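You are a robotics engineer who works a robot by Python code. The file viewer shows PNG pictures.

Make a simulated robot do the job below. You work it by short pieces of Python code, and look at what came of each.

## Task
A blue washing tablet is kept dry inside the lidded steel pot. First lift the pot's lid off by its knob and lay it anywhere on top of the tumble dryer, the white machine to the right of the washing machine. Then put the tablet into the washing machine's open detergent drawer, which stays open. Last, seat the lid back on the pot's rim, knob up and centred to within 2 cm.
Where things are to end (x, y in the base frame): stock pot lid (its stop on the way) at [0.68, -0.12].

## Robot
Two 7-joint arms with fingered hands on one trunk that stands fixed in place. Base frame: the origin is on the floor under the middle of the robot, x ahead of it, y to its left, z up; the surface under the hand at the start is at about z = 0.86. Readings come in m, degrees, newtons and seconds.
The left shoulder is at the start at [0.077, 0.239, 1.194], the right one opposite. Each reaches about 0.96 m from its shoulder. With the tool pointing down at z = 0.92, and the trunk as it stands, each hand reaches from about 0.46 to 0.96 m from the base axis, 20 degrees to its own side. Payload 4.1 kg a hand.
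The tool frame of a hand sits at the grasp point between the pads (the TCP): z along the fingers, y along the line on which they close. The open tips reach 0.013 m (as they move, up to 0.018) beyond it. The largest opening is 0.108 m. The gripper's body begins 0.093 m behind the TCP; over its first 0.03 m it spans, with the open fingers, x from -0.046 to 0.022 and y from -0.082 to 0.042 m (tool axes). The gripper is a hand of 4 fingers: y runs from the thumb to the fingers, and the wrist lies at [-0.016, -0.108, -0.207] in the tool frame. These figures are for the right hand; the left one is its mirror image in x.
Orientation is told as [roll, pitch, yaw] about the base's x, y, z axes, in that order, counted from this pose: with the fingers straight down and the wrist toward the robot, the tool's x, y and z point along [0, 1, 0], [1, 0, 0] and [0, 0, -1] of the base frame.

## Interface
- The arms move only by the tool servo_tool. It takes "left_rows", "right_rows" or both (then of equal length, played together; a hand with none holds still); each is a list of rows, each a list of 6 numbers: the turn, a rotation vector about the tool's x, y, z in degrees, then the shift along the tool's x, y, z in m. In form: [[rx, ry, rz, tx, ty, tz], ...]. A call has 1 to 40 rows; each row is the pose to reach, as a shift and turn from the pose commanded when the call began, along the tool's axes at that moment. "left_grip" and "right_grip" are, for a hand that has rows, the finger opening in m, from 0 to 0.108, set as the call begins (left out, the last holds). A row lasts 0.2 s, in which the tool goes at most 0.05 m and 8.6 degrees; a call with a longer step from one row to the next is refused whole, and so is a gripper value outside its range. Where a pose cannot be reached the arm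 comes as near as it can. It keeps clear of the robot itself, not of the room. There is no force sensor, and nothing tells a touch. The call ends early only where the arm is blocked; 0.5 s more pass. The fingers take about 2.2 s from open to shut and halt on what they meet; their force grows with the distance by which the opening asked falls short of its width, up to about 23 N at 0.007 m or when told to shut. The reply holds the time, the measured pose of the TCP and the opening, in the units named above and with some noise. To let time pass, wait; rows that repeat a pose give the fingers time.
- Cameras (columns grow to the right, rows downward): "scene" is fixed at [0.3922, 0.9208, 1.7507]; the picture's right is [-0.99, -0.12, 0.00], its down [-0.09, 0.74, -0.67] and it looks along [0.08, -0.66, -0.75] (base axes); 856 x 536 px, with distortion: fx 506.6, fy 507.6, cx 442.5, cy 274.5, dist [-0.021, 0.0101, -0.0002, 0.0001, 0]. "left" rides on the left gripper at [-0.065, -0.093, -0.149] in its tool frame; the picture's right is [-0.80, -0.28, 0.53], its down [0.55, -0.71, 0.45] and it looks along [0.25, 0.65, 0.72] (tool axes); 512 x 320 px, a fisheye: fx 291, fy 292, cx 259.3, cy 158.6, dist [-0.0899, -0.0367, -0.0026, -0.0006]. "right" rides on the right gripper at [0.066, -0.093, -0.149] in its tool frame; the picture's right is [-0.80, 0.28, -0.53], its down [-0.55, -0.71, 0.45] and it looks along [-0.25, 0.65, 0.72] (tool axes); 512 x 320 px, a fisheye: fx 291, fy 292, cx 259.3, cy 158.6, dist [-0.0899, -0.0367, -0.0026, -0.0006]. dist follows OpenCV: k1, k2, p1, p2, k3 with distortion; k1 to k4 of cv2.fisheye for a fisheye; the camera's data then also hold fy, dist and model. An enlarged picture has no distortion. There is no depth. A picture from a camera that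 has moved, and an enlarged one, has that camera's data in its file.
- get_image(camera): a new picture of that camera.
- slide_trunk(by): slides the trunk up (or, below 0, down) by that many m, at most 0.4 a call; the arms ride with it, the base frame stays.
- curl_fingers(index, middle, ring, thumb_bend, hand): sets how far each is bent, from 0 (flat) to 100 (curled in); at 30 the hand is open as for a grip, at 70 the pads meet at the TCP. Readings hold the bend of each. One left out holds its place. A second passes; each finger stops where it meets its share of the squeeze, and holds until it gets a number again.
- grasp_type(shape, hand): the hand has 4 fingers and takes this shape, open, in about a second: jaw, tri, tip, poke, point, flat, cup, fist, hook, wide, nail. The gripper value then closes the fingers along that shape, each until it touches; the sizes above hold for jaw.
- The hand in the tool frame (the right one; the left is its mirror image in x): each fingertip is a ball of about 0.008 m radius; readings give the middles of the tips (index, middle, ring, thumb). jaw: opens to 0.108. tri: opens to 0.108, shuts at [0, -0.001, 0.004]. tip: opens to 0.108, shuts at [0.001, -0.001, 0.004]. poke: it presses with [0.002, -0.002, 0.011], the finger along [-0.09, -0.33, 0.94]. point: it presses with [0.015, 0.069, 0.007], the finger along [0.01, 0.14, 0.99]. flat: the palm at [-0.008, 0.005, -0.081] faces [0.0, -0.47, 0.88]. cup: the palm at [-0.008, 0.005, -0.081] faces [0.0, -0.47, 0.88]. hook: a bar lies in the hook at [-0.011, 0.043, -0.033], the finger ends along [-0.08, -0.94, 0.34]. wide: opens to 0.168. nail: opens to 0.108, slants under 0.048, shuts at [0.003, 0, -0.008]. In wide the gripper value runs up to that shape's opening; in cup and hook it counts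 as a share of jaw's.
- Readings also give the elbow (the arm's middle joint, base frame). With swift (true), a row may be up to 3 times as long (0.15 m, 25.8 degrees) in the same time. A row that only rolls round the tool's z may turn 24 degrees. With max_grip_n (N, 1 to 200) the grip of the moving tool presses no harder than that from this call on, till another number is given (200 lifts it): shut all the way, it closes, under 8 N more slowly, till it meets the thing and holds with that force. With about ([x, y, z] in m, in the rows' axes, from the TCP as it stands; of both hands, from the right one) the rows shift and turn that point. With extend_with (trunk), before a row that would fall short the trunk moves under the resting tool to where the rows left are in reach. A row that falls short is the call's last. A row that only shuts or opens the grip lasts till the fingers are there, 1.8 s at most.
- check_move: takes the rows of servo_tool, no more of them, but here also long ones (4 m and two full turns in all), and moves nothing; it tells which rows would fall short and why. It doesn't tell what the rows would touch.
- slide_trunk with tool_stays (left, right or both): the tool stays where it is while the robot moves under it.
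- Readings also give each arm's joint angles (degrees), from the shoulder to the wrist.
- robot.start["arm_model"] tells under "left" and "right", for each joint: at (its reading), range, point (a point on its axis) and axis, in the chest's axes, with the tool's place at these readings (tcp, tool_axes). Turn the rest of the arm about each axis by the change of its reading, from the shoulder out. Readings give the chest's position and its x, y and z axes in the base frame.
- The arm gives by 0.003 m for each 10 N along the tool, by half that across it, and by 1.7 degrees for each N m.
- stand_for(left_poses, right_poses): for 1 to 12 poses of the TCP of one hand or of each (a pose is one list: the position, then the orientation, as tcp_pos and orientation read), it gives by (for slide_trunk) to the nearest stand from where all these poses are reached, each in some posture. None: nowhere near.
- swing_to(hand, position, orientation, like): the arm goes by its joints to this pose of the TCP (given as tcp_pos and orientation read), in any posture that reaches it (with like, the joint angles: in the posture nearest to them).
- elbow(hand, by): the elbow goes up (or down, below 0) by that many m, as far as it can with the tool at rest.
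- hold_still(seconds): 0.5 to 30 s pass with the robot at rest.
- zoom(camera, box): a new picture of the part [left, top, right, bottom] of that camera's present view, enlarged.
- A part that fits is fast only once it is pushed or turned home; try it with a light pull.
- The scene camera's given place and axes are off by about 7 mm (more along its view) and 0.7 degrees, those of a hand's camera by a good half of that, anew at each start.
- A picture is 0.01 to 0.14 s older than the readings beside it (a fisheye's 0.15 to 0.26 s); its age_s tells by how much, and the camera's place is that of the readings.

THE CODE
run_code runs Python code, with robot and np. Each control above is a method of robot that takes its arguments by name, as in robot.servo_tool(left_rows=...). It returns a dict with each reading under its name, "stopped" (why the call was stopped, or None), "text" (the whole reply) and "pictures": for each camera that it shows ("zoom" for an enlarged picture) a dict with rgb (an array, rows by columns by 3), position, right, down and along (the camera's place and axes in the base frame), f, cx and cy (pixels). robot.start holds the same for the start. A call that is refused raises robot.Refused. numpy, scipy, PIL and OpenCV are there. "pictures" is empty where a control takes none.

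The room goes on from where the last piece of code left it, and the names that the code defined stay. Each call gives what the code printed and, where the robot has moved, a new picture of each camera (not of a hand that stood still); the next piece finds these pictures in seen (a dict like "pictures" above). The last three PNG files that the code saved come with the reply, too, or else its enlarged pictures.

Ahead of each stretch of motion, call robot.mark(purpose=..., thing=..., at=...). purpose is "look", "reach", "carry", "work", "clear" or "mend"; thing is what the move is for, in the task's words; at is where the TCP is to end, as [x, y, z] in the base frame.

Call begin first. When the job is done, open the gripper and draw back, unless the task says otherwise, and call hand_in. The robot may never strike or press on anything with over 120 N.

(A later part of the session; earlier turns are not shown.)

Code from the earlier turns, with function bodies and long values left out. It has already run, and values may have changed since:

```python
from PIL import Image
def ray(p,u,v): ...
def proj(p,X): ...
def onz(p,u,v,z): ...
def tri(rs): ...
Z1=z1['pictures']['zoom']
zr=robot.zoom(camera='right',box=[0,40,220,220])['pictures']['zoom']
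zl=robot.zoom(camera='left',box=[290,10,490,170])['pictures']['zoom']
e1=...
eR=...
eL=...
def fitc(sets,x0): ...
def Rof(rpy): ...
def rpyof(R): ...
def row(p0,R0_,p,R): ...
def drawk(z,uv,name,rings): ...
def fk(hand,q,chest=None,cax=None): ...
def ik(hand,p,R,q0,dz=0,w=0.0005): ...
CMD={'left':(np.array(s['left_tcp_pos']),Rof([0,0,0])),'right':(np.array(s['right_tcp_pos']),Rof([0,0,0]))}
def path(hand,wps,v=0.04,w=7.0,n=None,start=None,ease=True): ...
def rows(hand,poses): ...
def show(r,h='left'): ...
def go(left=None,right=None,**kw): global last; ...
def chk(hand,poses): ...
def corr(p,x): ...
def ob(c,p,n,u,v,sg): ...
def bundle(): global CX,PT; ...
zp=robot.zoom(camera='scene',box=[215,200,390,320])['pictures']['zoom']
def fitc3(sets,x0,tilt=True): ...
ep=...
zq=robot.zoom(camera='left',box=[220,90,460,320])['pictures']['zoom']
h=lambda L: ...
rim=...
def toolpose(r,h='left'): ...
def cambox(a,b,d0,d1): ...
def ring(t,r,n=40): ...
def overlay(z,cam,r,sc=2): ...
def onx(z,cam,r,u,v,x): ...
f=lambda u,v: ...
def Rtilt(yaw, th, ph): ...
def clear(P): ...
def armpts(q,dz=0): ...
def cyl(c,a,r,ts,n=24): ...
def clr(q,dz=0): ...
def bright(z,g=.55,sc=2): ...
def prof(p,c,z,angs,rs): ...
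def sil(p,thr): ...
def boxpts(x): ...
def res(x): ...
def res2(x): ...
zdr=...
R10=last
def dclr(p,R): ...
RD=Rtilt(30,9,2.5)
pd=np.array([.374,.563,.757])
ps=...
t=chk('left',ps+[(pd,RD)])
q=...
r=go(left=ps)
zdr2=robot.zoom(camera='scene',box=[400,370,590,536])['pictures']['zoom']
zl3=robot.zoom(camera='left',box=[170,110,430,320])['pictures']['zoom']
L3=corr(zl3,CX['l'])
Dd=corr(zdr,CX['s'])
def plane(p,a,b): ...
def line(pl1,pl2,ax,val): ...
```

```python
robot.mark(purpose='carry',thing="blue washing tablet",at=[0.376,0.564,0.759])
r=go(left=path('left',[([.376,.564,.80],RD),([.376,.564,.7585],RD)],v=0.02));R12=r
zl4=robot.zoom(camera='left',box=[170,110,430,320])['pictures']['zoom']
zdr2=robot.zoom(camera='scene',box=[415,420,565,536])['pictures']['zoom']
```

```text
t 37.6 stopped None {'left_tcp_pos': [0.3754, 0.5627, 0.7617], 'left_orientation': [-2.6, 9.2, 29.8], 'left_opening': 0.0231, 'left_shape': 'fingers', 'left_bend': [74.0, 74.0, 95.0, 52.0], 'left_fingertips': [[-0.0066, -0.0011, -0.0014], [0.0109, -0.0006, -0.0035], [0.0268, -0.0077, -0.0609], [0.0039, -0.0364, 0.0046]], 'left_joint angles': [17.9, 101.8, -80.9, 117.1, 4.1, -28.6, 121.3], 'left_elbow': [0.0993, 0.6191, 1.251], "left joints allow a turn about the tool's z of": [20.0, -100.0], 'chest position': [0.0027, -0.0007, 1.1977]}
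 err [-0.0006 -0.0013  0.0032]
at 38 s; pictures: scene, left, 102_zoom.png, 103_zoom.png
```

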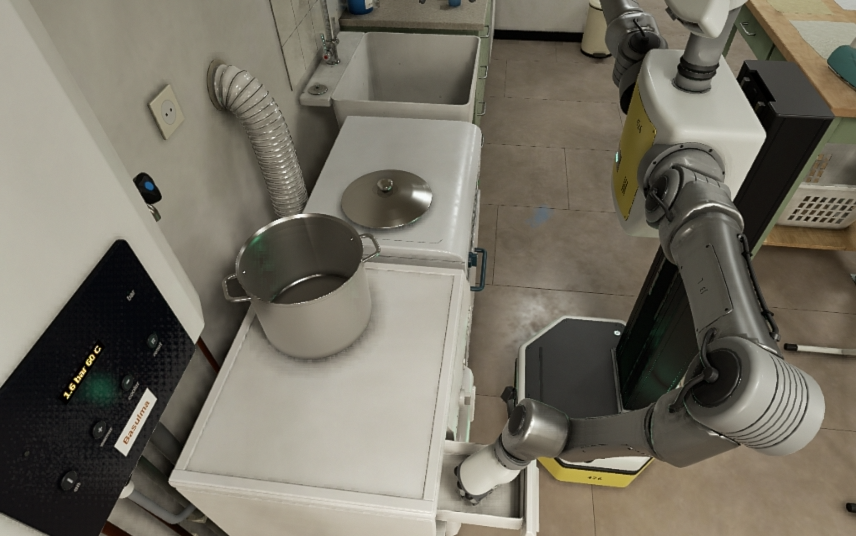

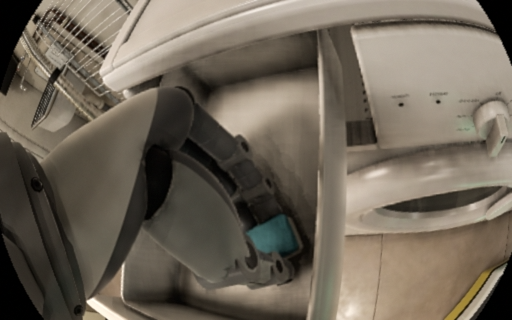

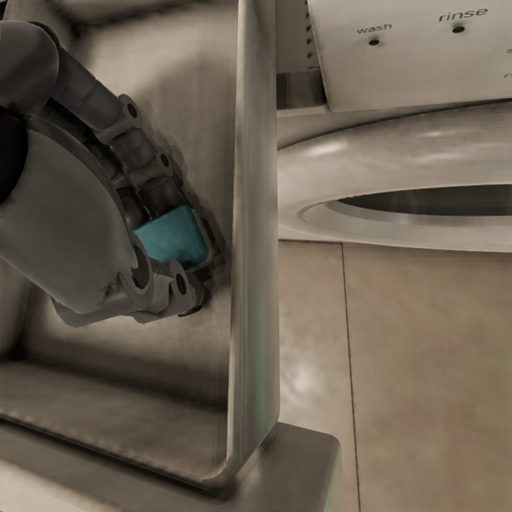

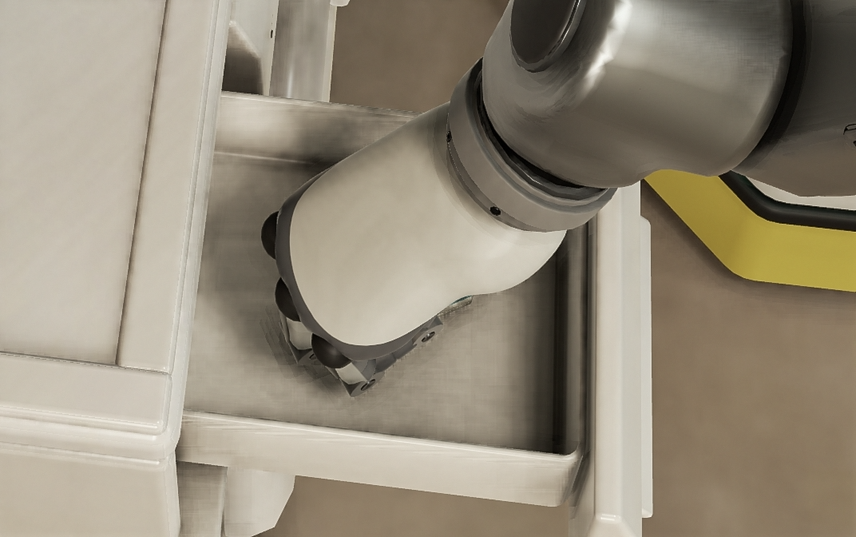

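```python
robot.mark(purpose='clear',thing="blue washing tablet",at=[0.376,0.564,0.89])
r=robot.curl_fingers(thumb_bend=36,hand='left');show(r)
if r['left_opening']>0.033:
    r=go(left=path('left',[([.378,.565,.78],RD),([.378,.565,.89],RD)],v=0.03));R13=r
    zdr3=robot.zoom(camera='scene',box=[415,420,565,536])['pictures']['zoom']
    zc5=robot.zoom(camera='scene',box=[325,150,450,240])['pictures']['zoom']
    ze5=robot.zoom(camera='right',box=[20,70,150,200])['pictures']['zoom']
```

```text
t 38.5 stopped None {'left_tcp_pos': [0.3761, 0.5639, 0.7606], 'left_orientation': [-2.6, 9.2, 29.8], 'left_opening': 0.0428, 'left_shape': 'fingers', 'left_bend': [74.0, 75.0, 95.0, 36.0], 'left_fingertips': [[-0.0064, -0.0028, -0.0029], [0.0107, -0.0029, -0.0049], [0.0268, -0.0077, -0.0609], [0.0073, -0.0587, 0.0019]], 'left_joint angles': [17.8, 101.7, -80.9, 117.1, 3.9, -28.6, 121.4], 'left_elbow': [0.0993, 0.6191, 1.251], 'chest position': [0.003, -0.0003, 1.1976]}
t 40.4 stopped None {'left_tcp_pos': [0.3768, 0.5634, 0.8915], 'left_orientation': [-2.6, 9.2, 29.8], 'left_opening': 0.0393, 'left_shape': 'fingers', 'left_bend': [74.0, 75.0, 95.0, 36.0], 'left_fingertips': [[-0.0056, -0.0014, -0.0022], [0.0107, -0.0029, -0.0049], [0.0268, -0.0077, -0.0609], [0.0064, -0.0543, 0.0026]], 'left_joint angles': [22.1, 119.4, -75.5, 130.6, 25.5, -26.3, 106.3], 'left_elbow': [0.067, 0.5882, 1.3595], "left joints allow a turn about the tool's z of": [360.0, -100.0], 'chest position': [0.003, -0.0002, 1.1975]}
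 err [-0.0012 -0.0016  0.0015]
at 40 s; pictures: scene, left, 107_zoom.png, 108_zoom.png, 109_zoom.png
```

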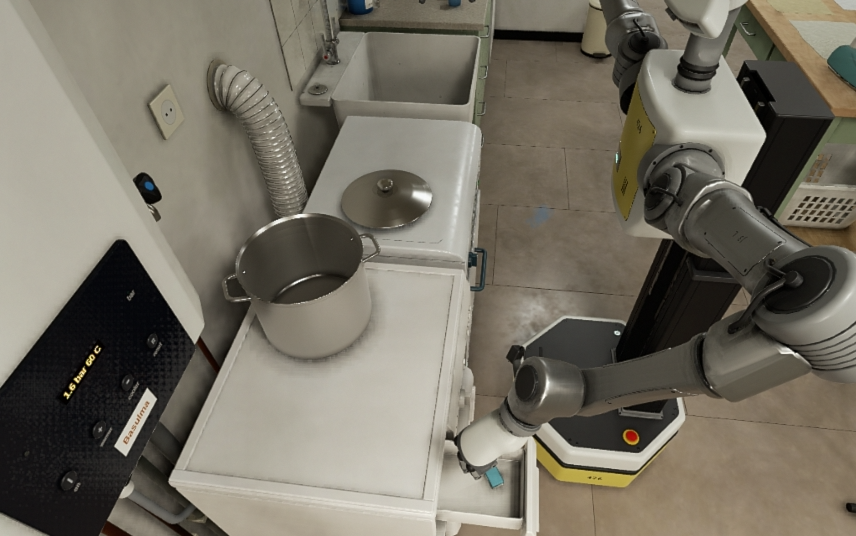

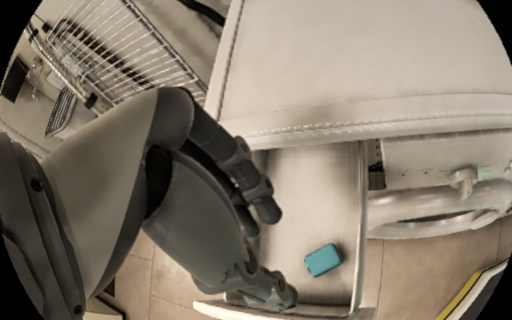

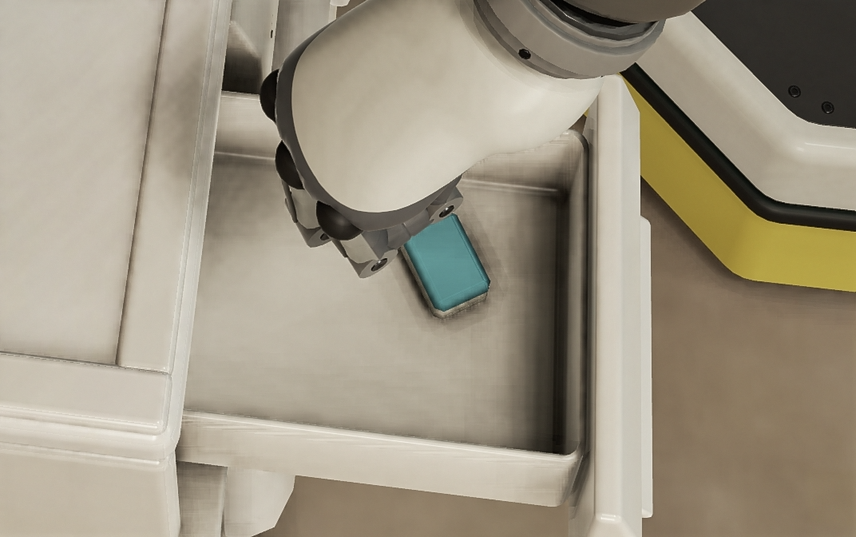

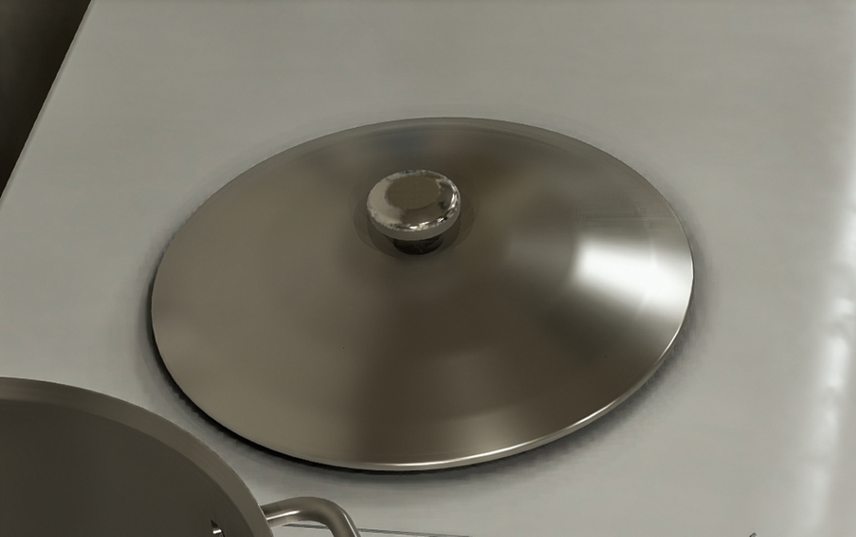

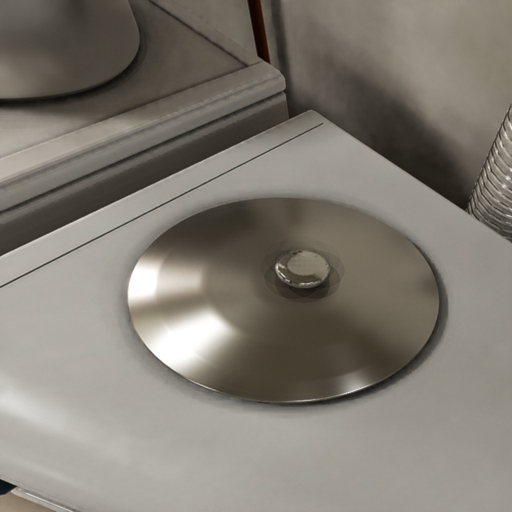

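```python
C5=corr(zc5,CX['s']);E5=corr(ze5,CX['r'])
KN,e=tri([ray(C5,413,191),ray(E5,304,264)]);print('knob',KN,e)
print('lid',fitc3([(C5,[(152,305),(165,250),(210,197),(280,152),(360,125),(450,117),(540,128),(620,161),(675,212),(693,270),(680,330),(630,390),(550,440),(470,464),(390,471),(300,460),(220,425),(170,370)]),(E5,[(127,297),(140,255),(180,220),(230,202),(280,197),(340,204),(400,232),(432,270),(440,305),(425,345),(385,380),(330,399),(280,403),(220,393),(170,368),(138,335)])],[.68,-.12,.87,.122]))
ps=path('left',[([.40,.53,.97],Rtilt(24,7,2)),([.52,.25,1.08],Rtilt(2,2,0)),([.655,-.07,1.04],[0,0,-18]),([KN[0]-.002,KN[1]-.0005,.965],[0,0,-20])],v=0.044,w=7)
extra=[(np.array(p),Rof(o)) for p,o in (([.68,-.12,.911],[0,0,-20]),([.68,-.11,1.04],[0,0,-20]),([.70,0,1.15],[0,0,-14]),([.745,.22,1.16],[0,0,-3]),([.755,.278,1.09],[0,0,0]))]
print(len(ps),chk('left',ps+extra))
q=np.array(R13['left_joint angles'])
for p,R in ps:
    q,e,a=ik('left',p,R,q,0.005);print(p.round(3),q.round(),fk('left',q)[2][3].round(2),round(min(v for k,v in clr(q,.005).items() if k!='elb'),3))
```

```text
knob [ 0.68069339 -0.12122716  0.92532523] [0.0005066160901285401, 0.0005066160901286571]
lid (array([ 0.6807, -0.1208,  0.8739,  0.123 ,  0.009 ,  0.006 ]), np.float64(0.00075))
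22 left hand would fall short: row 13, 14, 15, 16, 17, 18, 19, 20, 21, 22, 23, 24, 25, 26, 27 (row 13: joint 1, 2 at its end (1 is at the shoulder); short by 0.005 m and 0.0 degrees; another posture of the arm reaches the last pose; with extend_with the robot looks for a place from which the rows are in reach)
left fingertips at the last pose, as now bent (base frame): [[0.752, 0.271, 1.093], [0.751, 0.288, 1.097], [0.746, 0.304, 1.151], [0.7, 0.283, 1.088]]
[0.382 0.56  0.906] [ 22. 120. -73. 132.  29. -27. 103.] [0.06 0.58 1.36] 0.308
[0.389 0.549 0.938] [ 22. 124. -68. 135.  35. -27.  98.] [0.06 0.57 1.38] 0.294
[0.402 0.527 0.973] [ 21. 127. -61. 138.  43. -28.  93.] [0.06 0.56 1.4 ] 0.268
[0.417 0.496 0.999] [ 20. 128. -53. 141.  49. -32.  89.] [0.06 0.56 1.41] 0.234
[0.432 0.462 1.02 ] [ 20. 126. -44. 143.  55. -38.  86.] [0.06 0.56 1.4 ] 0.2
[0.448 0.426 1.038] [  6. 129. -26. 144.  57. -37.  89.] [0.09 0.55 1.42] 0.168
[0.463 0.388 1.053] [ -5. 133. -12. 144.  58. -35.  93.] [0.11 0.52 1.45] 0.14
[0.479 0.35  1.065] [-13. 138.  -2. 143.  58. -34.  97.] [0.14 0.5  1.47] 0.118
[0.495 0.311 1.074] [-18. 144.   7. 142.  59. -32. 101.] [0.16 0.47 1.49] 0.102
[0.511 0.271 1.079] [-24. 147.  16. 140.  61. -33. 102.] [0.19 0.45 1.49] 0.094
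[0.528 0.231 1.08 ] [-33. 147.  30. 137.  64. -38. 100.] [0.22 0.45 1.47] 0.078
[0.545 0.191 1.079] [-46. 147.  47. 134.  66. -46.  97.] [0.26 0.45 1.44] 0.066
[0.561 0.151 1.077] [-66. 147.  71. 130.  65. -57.  91.] [0.3  0.47 1.38] 0.063
[0.578 0.112 1.073] [-66. 147.  70. 130.  61. -49.  92.] [0.3  0.47 1.38] 0.069
[0.595 0.072 1.069] [-66. 147.  68. 129.  56. -43.  94.] [0.3  0.47 1.38] 0.078
[0.611 0.032 1.064] [-66. 147.  66. 128.  51. -36.  96.] [0.3  0.47 1.38] 0.09
[ 0.628 -0.007  1.057] [-66. 147.  65. 127.  46. -31.  98.] [0.3  0.47 1.38] 0.101
[ 0.644 -0.046  1.048] [-66. 147.  64. 127.  41. -28. 101.] [0.3  0.47 1.38] 0.112
[ 0.661 -0.082  1.032] [-66. 147.  63. 126.  36. -24. 104.] [0.3  0.47 1.38] 0.119
[ 0.671 -0.106  0.997] [-66. 147.  60. 126.  30. -22. 109.] [0.3  0.47 1.38] 0.116
[ 0.676 -0.117  0.974] [-66. 147.  59. 126.  27. -21. 111.] [0.3  0.47 1.38] 0.113
[ 0.679 -0.122  0.965] [-66. 147.  58. 126.  26. -21. 112.] [0.3  0.47 1.38] 0.113
at 40 s; pictures: scene
```

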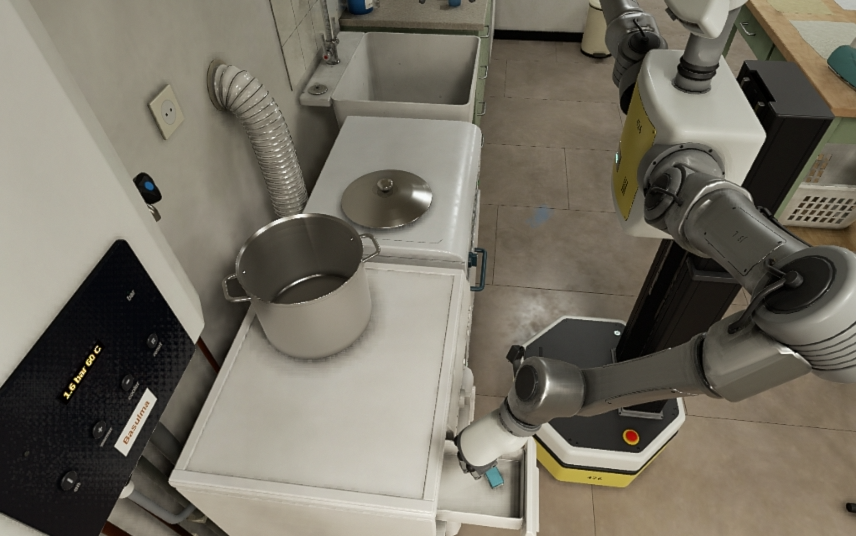

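```python
end=([KN[0]-.002,KN[1],.965],[0,0,-20])
cands=[[([.43,.54,1.0],Rtilt(16,8,2)),([.61,.40,1.11],Rtilt(-15,6,1)),([.68,.15,1.12],[0,2,-20]),([.68,-.08,1.04],[0,0,-20]),end],
       [([.43,.54,1.0],Rtilt(16,8,2)),([.58,.40,1.11],Rtilt(-10,6,1)),([.65,.15,1.12],[0,2,-20]),([.675,-.08,1.04],[0,0,-20]),end]]
PS=[]
for w_ in cands:
    ps=path('left',w_,v=0.044,w=7);PS.append(ps)
    print(len(ps),chk('left',ps+extra))
    q=np.array(R13['left_joint angles'])
    for i,(p,R) in enumerate(ps):
        q,e,a=ik('left',p,R,q,0.005)
        if i%2: print(p.round(3),q.round(),fk('left',q)[2][3].round(2),round(min(v for k,v in clr(q,.005).items() if k!='elb'),3))
```

```text
25 every row is in reach
left fingertips at the last pose, as now bent (base frame): [[0.752, 0.271, 1.093], [0.751, 0.288, 1.097], [0.746, 0.304, 1.151], [0.7, 0.283, 1.088]]
[0.395 0.558 0.938] [ 20. 123. -65. 132.  41. -25.  92.] [0.06 0.57 1.38] 0.294
[0.437 0.536 1.008] [ 15. 127. -45. 132.  71. -26.  64.] [0.07 0.56 1.41] 0.242
[0.497 0.501 1.056] [ 20. 116. -28. 126.  88. -45.  42.] [0.09 0.59 1.35] 0.172
[0.56  0.456 1.091] [ 38.  96. -27. 118.  87. -68.  32.] [0.16 0.61 1.26] 0.111
[0.613 0.394 1.111] [ 52.  82. -32. 113.  84. -77.  29.] [0.24 0.59 1.22] 0.061
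[0.647 0.316 1.116] [ 60.  72. -37. 112.  78. -81.  34.] [0.31 0.55 1.2 ] 0.064
[0.67  0.234 1.119] [ 66.  62. -42. 111.  72. -84.  40.] [0.36 0.51 1.19] 0.066
[0.68 0.15 1.12] [ 71.  53. -46. 110.  66. -86.  47.] [0.41 0.45 1.19] 0.067
[0.68  0.066 1.108] [ 75.  43. -51. 108.  60. -87.  54.] [0.44 0.4  1.18] 0.084
[ 0.68  -0.014  1.08 ] [ 76.  34. -56. 104.  54. -87.  59.] [0.46 0.33 1.17] 0.139
[ 0.68  -0.086  1.035] [ 77.  24. -61.  97.  47. -84.  63.] [0.47 0.27 1.14] 0.152
[ 0.679 -0.118  0.975] [ 74.  19. -65.  92.  42. -80.  65.] [0.46 0.25 1.11] 0.147
24 every row is in reach
left fingertips at the last pose, as now bent (base frame): [[0.752, 0.271, 1.093], [0.751, 0.288, 1.097], [0.746, 0.304, 1.151], [0.7, 0.283, 1.088]]
[0.396 0.559 0.939] [ 20. 123. -65. 132.  41. -25.  91.] [0.06 0.57 1.38] 0.293
[0.438 0.535 1.01 ] [ 15. 127. -45. 132.  72. -27.  63.] [0.07 0.56 1.41] 0.24
[0.495 0.494 1.062] [ 20. 116. -27. 127.  87. -45.  44.] [0.09 0.59 1.36] 0.17
[0.552 0.44  1.099] [ 39.  96. -26. 122.  86. -69.  38.] [0.16 0.61 1.26] 0.11
[0.595 0.367 1.113] [ 52.  82. -32. 120.  81. -79.  38.] [0.24 0.59 1.22] 0.064
[0.622 0.284 1.117] [ 60.  71. -37. 119.  76. -83.  42.] [0.31 0.55 1.2 ] 0.064
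[0.641 0.199 1.12 ] [ 67.  61. -42. 118.  70. -86.  47.] [0.37 0.5  1.19] 0.069
[0.655 0.113 1.118] [ 72.  50. -47. 115.  64. -88.  53.] [0.41 0.44 1.18] 0.069
[0.665 0.029 1.097] [ 75.  40. -53. 110.  57. -88.  58.] [0.45 0.37 1.17] 0.111
[ 0.672 -0.049  1.062] [ 77.  29. -58. 103.  51. -86.  62.] [0.46 0.31 1.16] 0.156
[ 0.678 -0.107  0.999] [ 75.  21. -64.  94.  44. -82.  64.] [0.46 0.26 1.13] 0.148
[ 0.679 -0.121  0.965] [ 73.  19. -66.  91.  41. -79.  65.] [0.46 0.25 1.11] 0.147
at 40 s; pictures: scene
```

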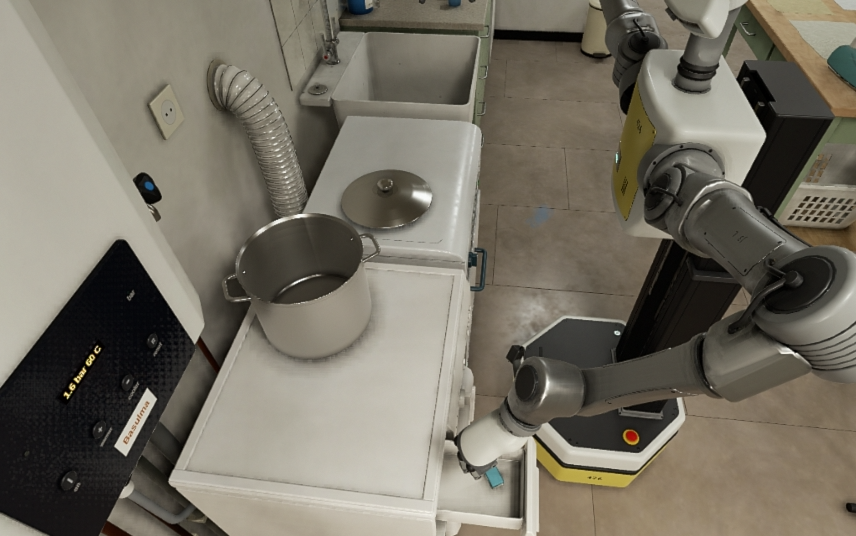

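```python
robot.mark(purpose='reach',thing="pot's lid, by its knob",at=[0.679,-0.121,0.913])
r=go(left=PS[1],left_grip=0.072,max_grip_n=200);R14=r
za5=robot.zoom(camera='left',box=[232,175,352,295])['pictures']['zoom']
zc6=robot.zoom(camera='scene',box=[335,135,435,215])['pictures']['zoom']
```

```text
t 46.1 stopped None {'left_tcp_pos': [0.6766, -0.1201, 0.9665], 'left_orientation': [0.1, 0.0, -20.0], 'left_opening': 0.0748, 'left_shape': 'tri', 'left_bend': [44.0, 43.0, 95.0, 42.0], 'left_fingertips': [[-0.0094, 0.0433, 0.0038], [0.0093, 0.0437, 0.0038], [0.0268, -0.0077, -0.0609], [0.005, -0.0441, 0.0034]], 'left_joint angles': [71.9, 18.5, -64.8, 93.2, 39.9, -80.9, 64.8], 'left_elbow': [0.4616, 0.2472, 1.1046], "left joints allow a turn about the tool's z of": [110.0, -100.0], 'chest position': [0.004, -0.0031, 1.1998]}
 err [-0.0021  0.0011  0.0015]
at 46 s; pictures: scene, left, 117_zoom.png, 118_zoom.png
```

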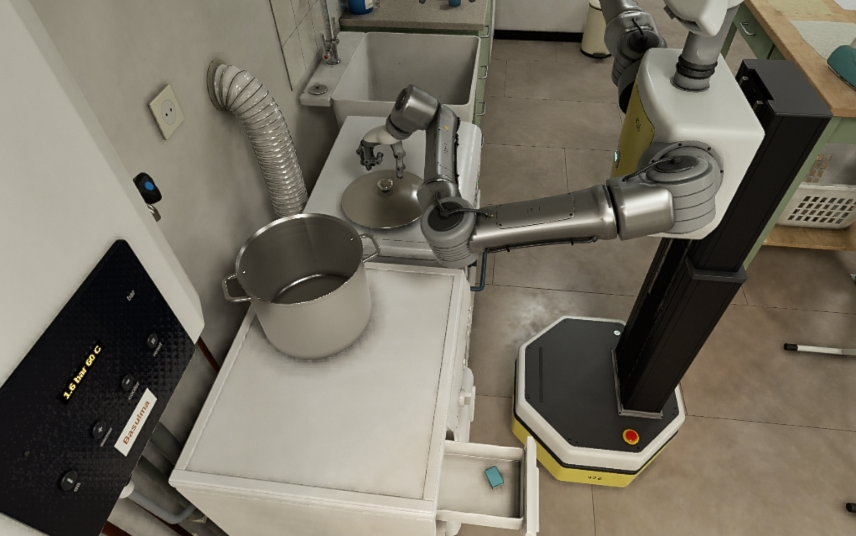

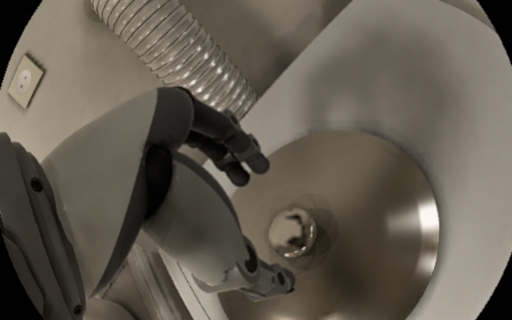

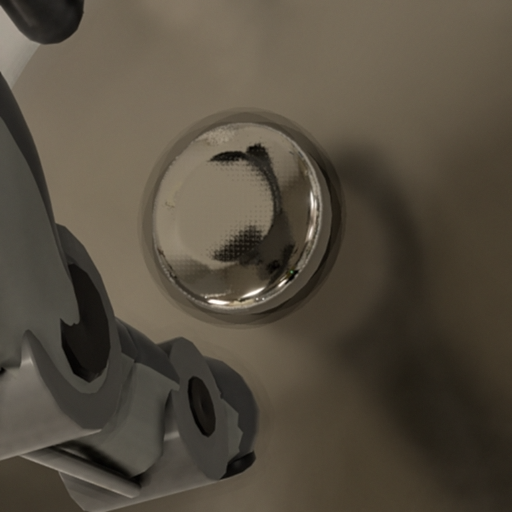

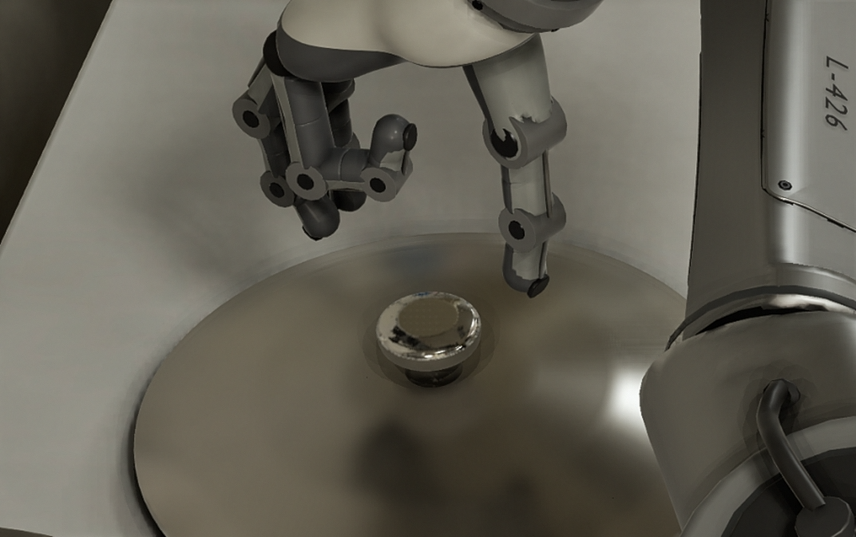

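```python
robot.mark(purpose='reach',thing="pot's lid, by its knob",at=[0.678,-0.121,0.912])
G2=np.array([.679,-.1212,.911])
r=go(left=path('left',[(G2,[0,0,-20])],v=0.025))
r=go(left=[CMD['left']],left_grip=0.0);R15=r
zc7=robot.zoom(camera='scene',box=[320,140,450,240])['pictures']['zoom']
zp2=robot.zoom(camera='scene',box=[215,200,390,320])['pictures']['zoom']
```

```text
t 47.6 stopped None {'left_tcp_pos': [0.6773, -0.1208, 0.9109], 'left_orientation': [0.1, 0.1, -20.0], 'left_opening': 0.0748, 'left_shape': 'tri', 'left_bend': [44.0, 43.0, 95.0, 42.0], 'left_fingertips': [[-0.0094, 0.0433, 0.0038], [0.0093, 0.0437, 0.0038], [0.0268, -0.0077, -0.0609], [0.005, -0.0441, 0.0034]], 'left_joint angles': [67.7, 17.1, -67.6, 90.3, 35.4, -76.7, 64.9], 'left_elbow': [0.4475, 0.2434, 1.0761], "left joints allow a turn about the tool's z of": [100.0, -100.0], 'chest position': [0.004, -0.0031, 1.1998]}
 err [-0.0017  0.0004 -0.0001]
t 50.8 stopped None {'left_tcp_pos': [0.679, -0.1207, 0.913], 'left_orientation': [0.1, 0.1, -20.0], 'left_opening': 0.0274, 'left_shape': 'tri', 'left_bend': [60.0, 60.0, 100.0, 59.0], 'left_fingertips': [[-0.0086, 0.021, 0.004], [0.0102, 0.0221, 0.0032], [0.0268, -0.0051, -0.0708], [0.002, -0.0212, 0.0019]], 'left_joint angles': [67.8, 17.1, -67.5, 90.4, 35.5, -76.8, 64.9], 'left_elbow': [0.4492, 0.2458, 1.0768], "left joints allow a turn about the tool's z of": [100.0, -100.0], 'chest position': [0.0044, -0.0031, 1.1998]}
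 err [0.     0.0005 0.002 ]
at 51 s; pictures: scene, left, 122_zoom.png, 123_zoom.png
```

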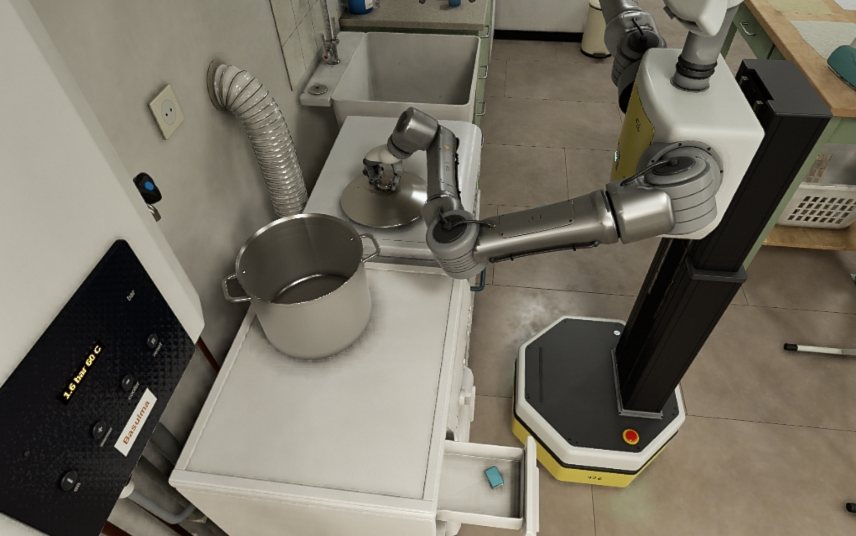

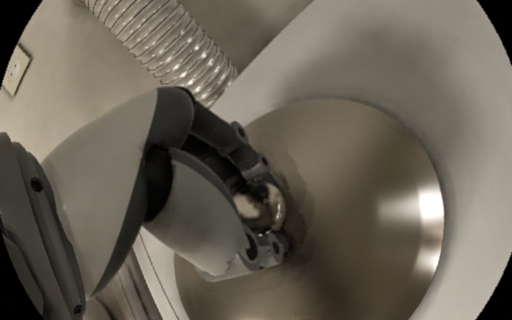

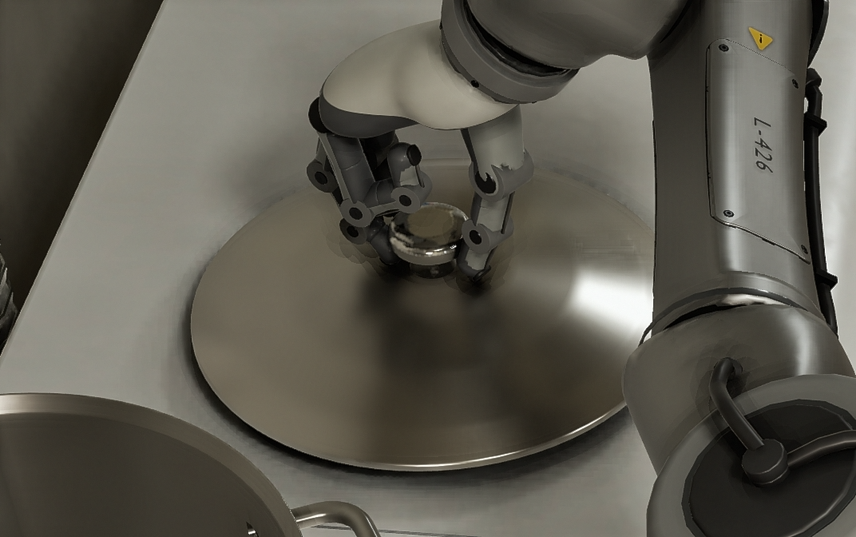

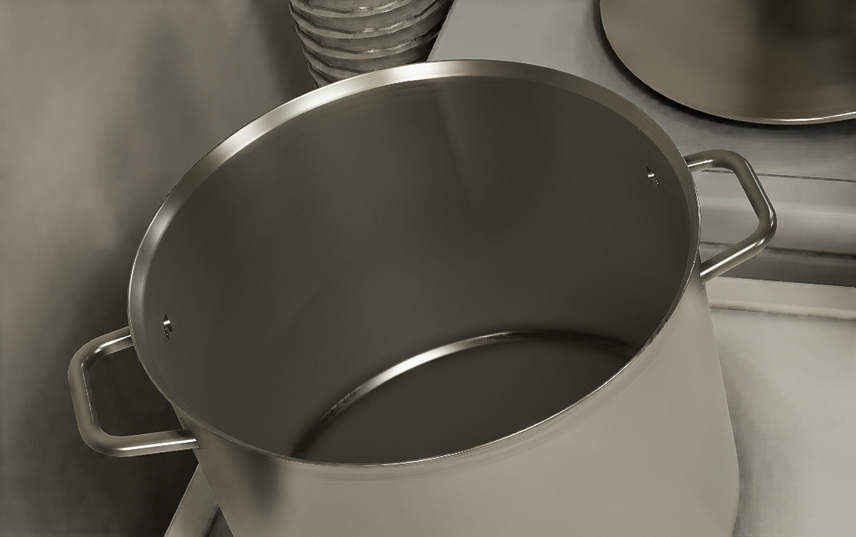

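```python
ps=path('left',[([.679,-.1212,.96],[0,0,-20]),([.682,-.105,1.06],[0,0,-20]),([.70,0.0,1.145],[0,0,-14]),([.745,.22,1.16],[0,0,-3]),([.7545,.278,1.122],[0,0,0])],v=0.033)
t=chk('left',ps);print(len(ps),t)
if 'every row' in t:
    robot.mark(purpose='carry',thing="pot's lid",at=[0.754,0.278,1.092])
    r=go(left=ps);R16=r
    zp3=robot.zoom(camera='scene',box=[215,185,390,320])['pictures']['zoom']
    zl6=robot.zoom(camera='left',box=[160,80,470,320])['pictures']['zoom']
    zx6=robot.zoom(camera='right',box=[5,5,75,75])['pictures']['zoom']
```

```text
20 every row is in reach
left fingertips at the last pose, as now bent (base frame): [[0.774, 0.267, 1.119], [0.774, 0.287, 1.119], [0.748, 0.304, 1.194], [0.732, 0.278, 1.121]]
t 56.1 stopped None {'left_tcp_pos': [0.7545, 0.2787, 1.1231], 'left_orientation': [0.0, 0.0, -0.1], 'left_opening': 0.0267, 'left_shape': 'tri', 'left_bend': [61.0, 61.0, 100.0, 59.0], 'left_fingertips': [[-0.0105, 0.0215, 0.0037], [0.0089, 0.0211, 0.0047], [0.0264, -0.0041, -0.0706], [0.0013, -0.02, 0.0018]], 'left_joint angles': [69.0, 56.8, -43.9, 97.2, 59.3, -85.5, 48.2], 'left_elbow': [0.388, 0.4795, 1.1939], "left joints allow a turn about the tool's z of": [100.0, -120.0], 'chest position': [0.0061, -0.0005, 1.1982]}
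 err [0.     0.0007 0.0011]
at 56 s; pictures: scene, left, 127_zoom.png, 128_zoom.png, 129_zoom.png
```

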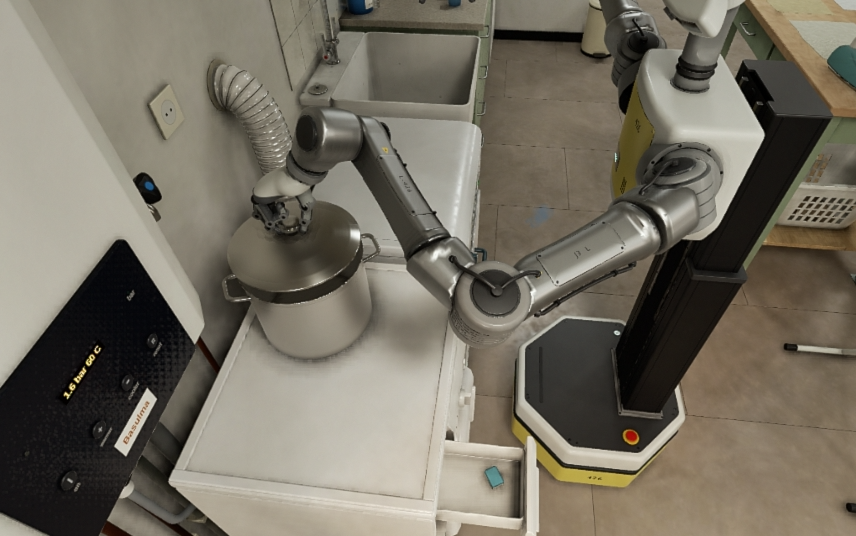

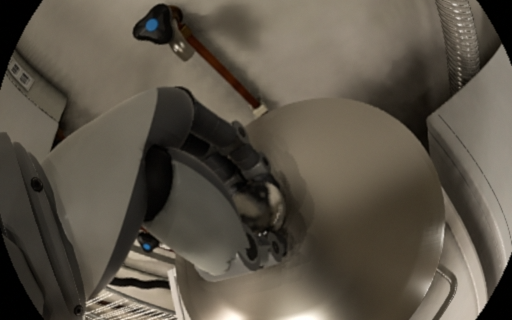

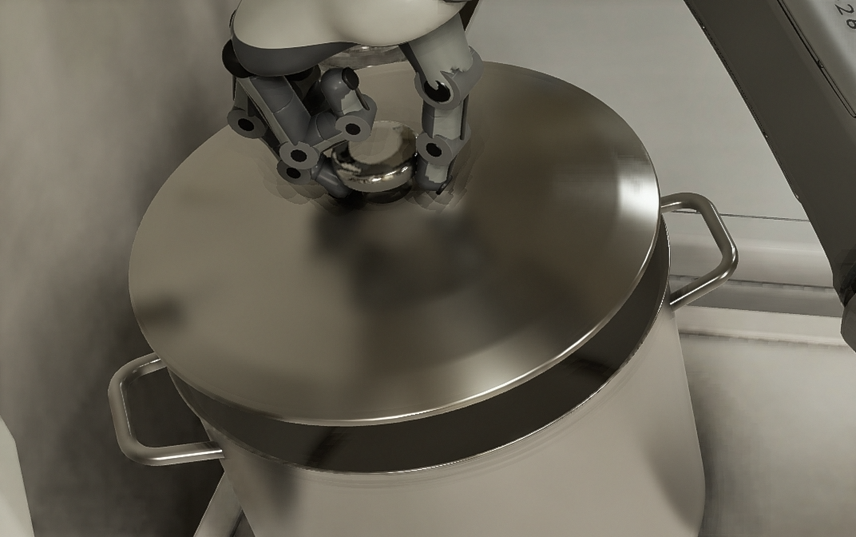

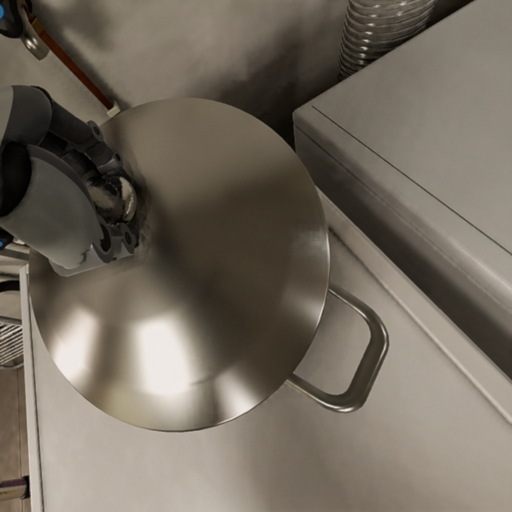

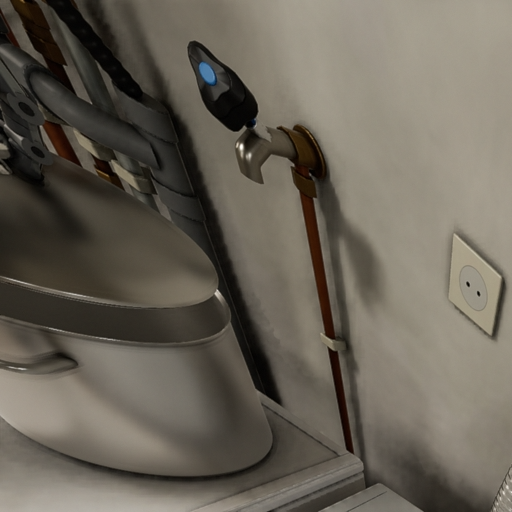

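```python
A3=corr(zp3,CX['s']);L6=corr(zl6,CX['l'])
es=[(129,275),(140,225),(175,170),(220,130),(490,62),(560,76),(615,112),(650,160),(660,210),(645,265),(600,330),(530,380),(440,415),(350,425),(270,417),(200,392),(155,348),(135,310)]
el=[(120,112),(150,101),(185,97),(230,106),(270,128),(305,168),(325,215),(330,265),(320,320),(295,370),(255,408),(215,426),(175,431),(130,423),(85,398),(50,355),(33,305)]
lid,e=fitc3([(A3,es),(L6,el)],[.756,.278,1.085,.122]);print('lid',lid,e)
pot,e=fitc3([(corr(zq,CX['l']),rim),(corr(zp,CX['s']),ep)],[.755,.278,1.05,.12],False);print('rim',pot,e)
print('lid at start',fitc3([(corr(Z1,CX['s']),e1),(corr(zr,CX['r']),eR),(corr(zl,CX['l']),eL)],[.75,.27,1.05,.123],False))
print('knob',tri([ray(A3,376,143),ray(L6,104,192)]),PT['knob'])
```

```text
lid [ 0.7556  0.2811  1.0887  0.1217 -0.0114  0.0079] 0.00058
rim [0.7565 0.2772 1.049  0.1218 0.     0.    ] 0.00108
lid at start (array([0.7556, 0.2794, 1.055 , 0.122 , 0.    , 0.    ]), np.float64(0.00168))
knob (array([0.75855923, 0.27664098, 1.13862441]), [0.0026667182821909444, 0.0026667182821909496]) [0.75392081 0.27975647 1.10572346]
at 56 s; pictures: none, as the robot has not moved
```

```python
robot.mark(purpose='carry',thing="pot's lid",at=[0.7545,0.2755,1.089])
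r=go(left=path('left',[([.7548,.2755,1.108],[0,0,0]),([.7548,.2755,1.088],[0,0,0])],v=0.011));R17=r
zp4=robot.zoom(camera='scene',box=[200,190,400,370])['pictures']['zoom']
zx7=robot.zoom(camera='right',box=[5,5,75,75])['pictures']['zoom']
```

```text
t 57.8 stopped None {'left_tcp_pos': [0.7541, 0.2749, 1.0897], 'left_orientation': [-0.1, 0.0, -0.1], 'left_opening': 0.0266, 'left_shape': 'tri', 'left_bend': [61.0, 61.0, 100.0, 59.0], 'left_fingertips': [[-0.0105, 0.0215, 0.0037], [0.0089, 0.0211, 0.0047], [0.0264, -0.0041, -0.0706], [0.0013, -0.02, 0.0018]], 'left_joint angles': [65.8, 56.2, -44.7, 98.4, 56.7, -83.3, 49.5], 'left_elbow': [0.384, 0.4798, 1.1723], "left joints allow a turn about the tool's z of": [100.0, -130.0], 'chest position': [0.0061, -0.0005, 1.1982]}
 err [-0.0007 -0.0006  0.0017]
at 58 s; pictures: scene, left, 132_zoom.png, 133_zoom.png
```

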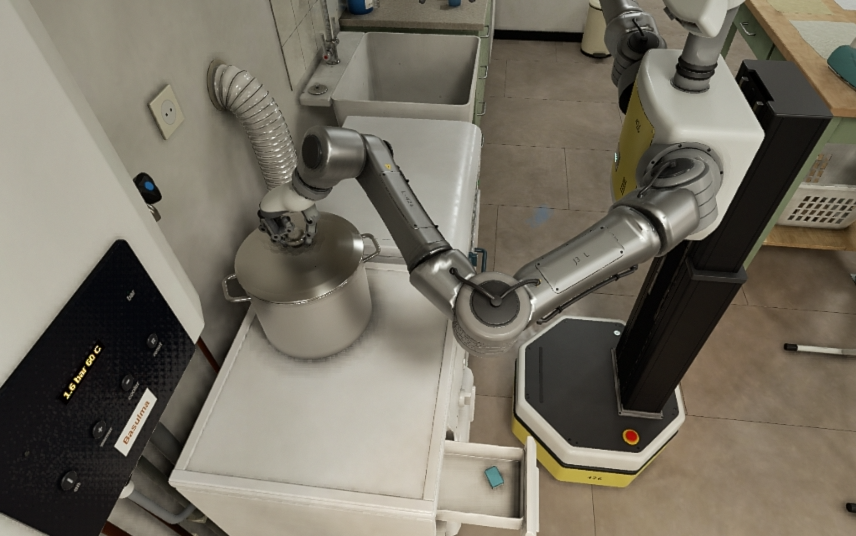

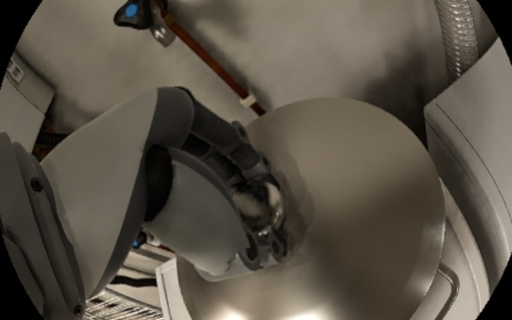

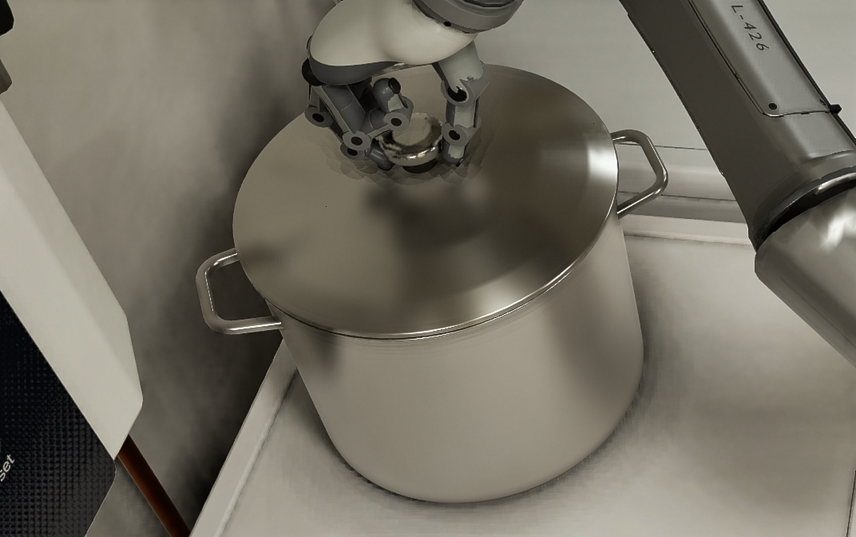

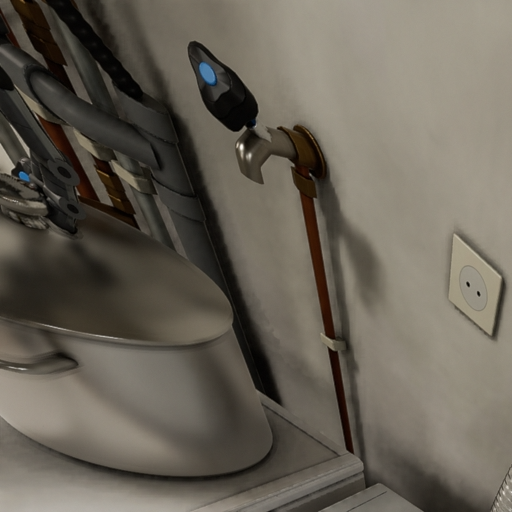

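```python
robot.mark(purpose='clear',thing="pot's lid",at=[0.62,0.36,1.25])
r=go(left=[(np.array([.7548,.2755,z]),Rof([0,0,0])) for z in (1.088,1.089,1.090,1.091)],left_grip=0.075)
ps=path('left',[([.7548,.2755,1.145],[0,0,0]),([.62,.36,1.25],[0,0,0])],v=0.035)
t=chk('left',ps);print(t)
if 'every row' in t and r['left_opening']>0.06:
    r=go(left=ps)
    zp5=robot.zoom(camera='scene',box=[200,190,400,370])['pictures']['zoom']
    zx8=robot.zoom(camera='right',box=[5,5,75,75])['pictures']['zoom']
    zdr4=robot.zoom(camera='scene',box=[415,420,565,536])['pictures']['zoom']
```

```text
t 60.2 stopped None {'left_tcp_pos': [0.7532, 0.2742, 1.0924], 'left_orientation': [0.0, 0.0, -0.1], 'left_opening': 0.0725, 'left_shape': 'tri', 'left_bend': [42.0, 43.0, 95.0, 44.0], 'left_fingertips': [[-0.0103, 0.0441, 0.0038], [0.0089, 0.0448, 0.0037], [0.0265, -0.0074, -0.0599], [0.0056, -0.0456, 0.0029]], 'left_joint angles': [66.0, 56.1, -44.7, 98.4, 56.7, -83.5, 49.5], 'left_elbow': [0.3836, 0.4781, 1.1762], "left joints allow a turn about the tool's z of": [100.0, -130.0], 'chest position': [0.0057, -0.0006, 1.1982]}
 err [-0.0016 -0.0013  0.0014]
every row is in reach
left fingertips at the last pose, as now bent (base frame): [[0.664, 0.349, 1.247], [0.664, 0.368, 1.247], [0.611, 0.386, 1.311], [0.574, 0.364, 1.248]]
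t 62.6 stopped None {'left_tcp_pos': [0.6192, 0.3585, 1.2528], 'left_orientation': [0.0, -0.1, -0.1], 'left_opening': 0.0725, 'left_shape': 'tri', 'left_bend': [42.0, 43.0, 95.0, 44.0], 'left_fingertips': [[-0.0103, 0.0441, 0.0038], [0.0089, 0.0448, 0.0037], [0.0265, -0.0074, -0.0599], [0.0056, -0.0456, 0.0029]], 'left_joint angles': [68.4, 75.9, -27.6, 113.3, 78.2, -97.4, 48.3], 'left_elbow': [0.2971, 0.5549, 1.256], "left joints allow a turn about the tool's z of": [110.0, -150.0], 'chest position': [0.0038, 0.0002, 1.1983]}
 err [-0.0008 -0.0015  0.0028]
at 63 s; pictures: scene, left, 138_zoom.png, 139_zoom.png, 140_zoom.png
```

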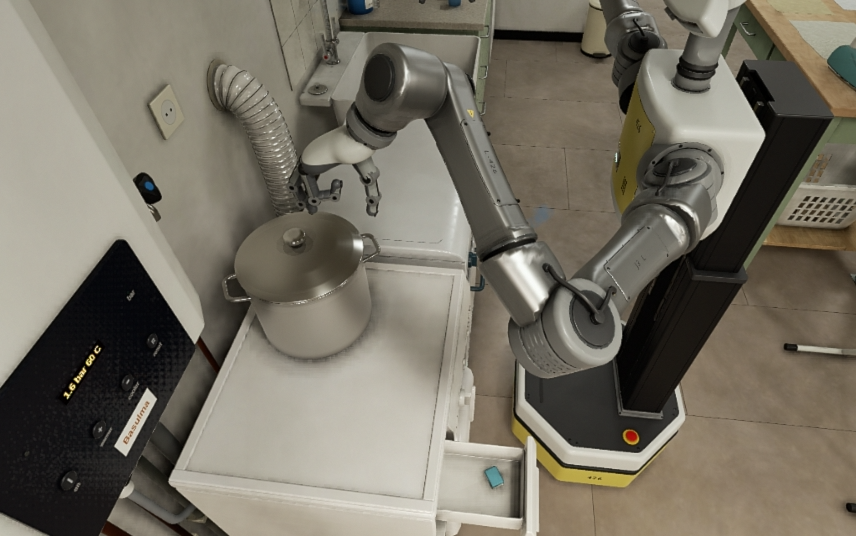

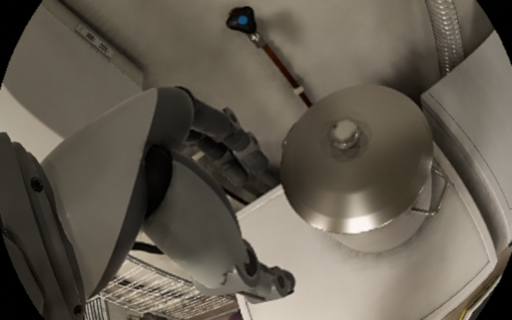

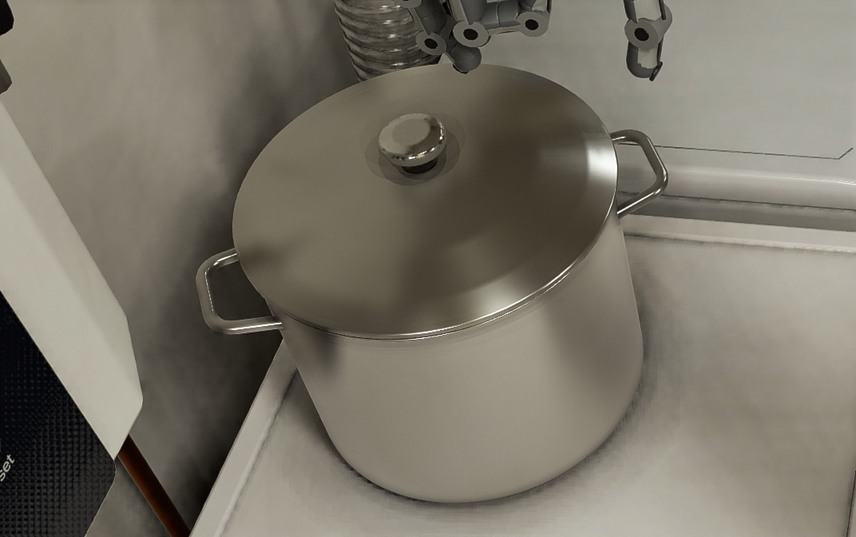

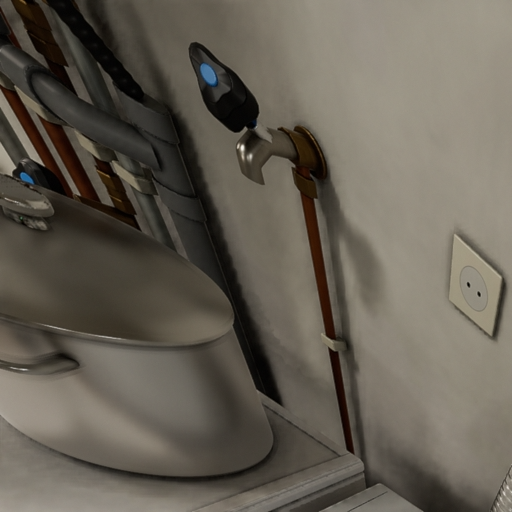

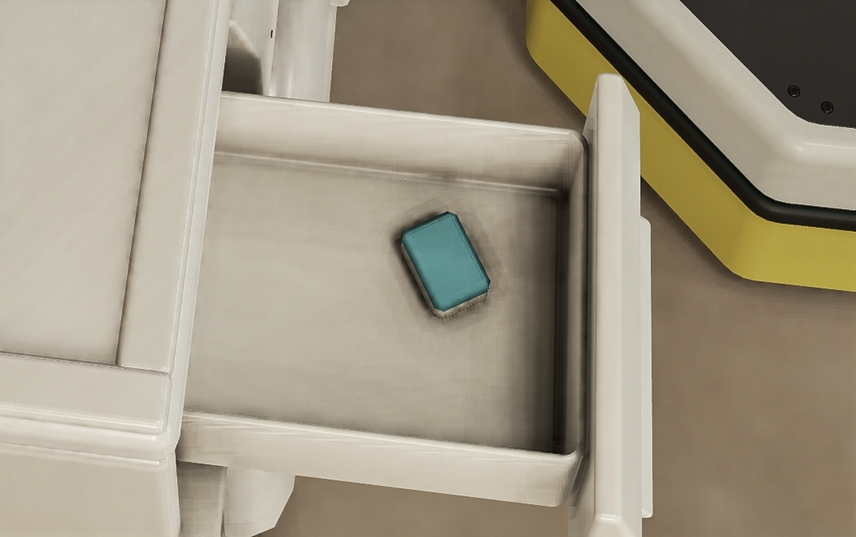

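Request:
hand_in()

```text
Handed in.
```

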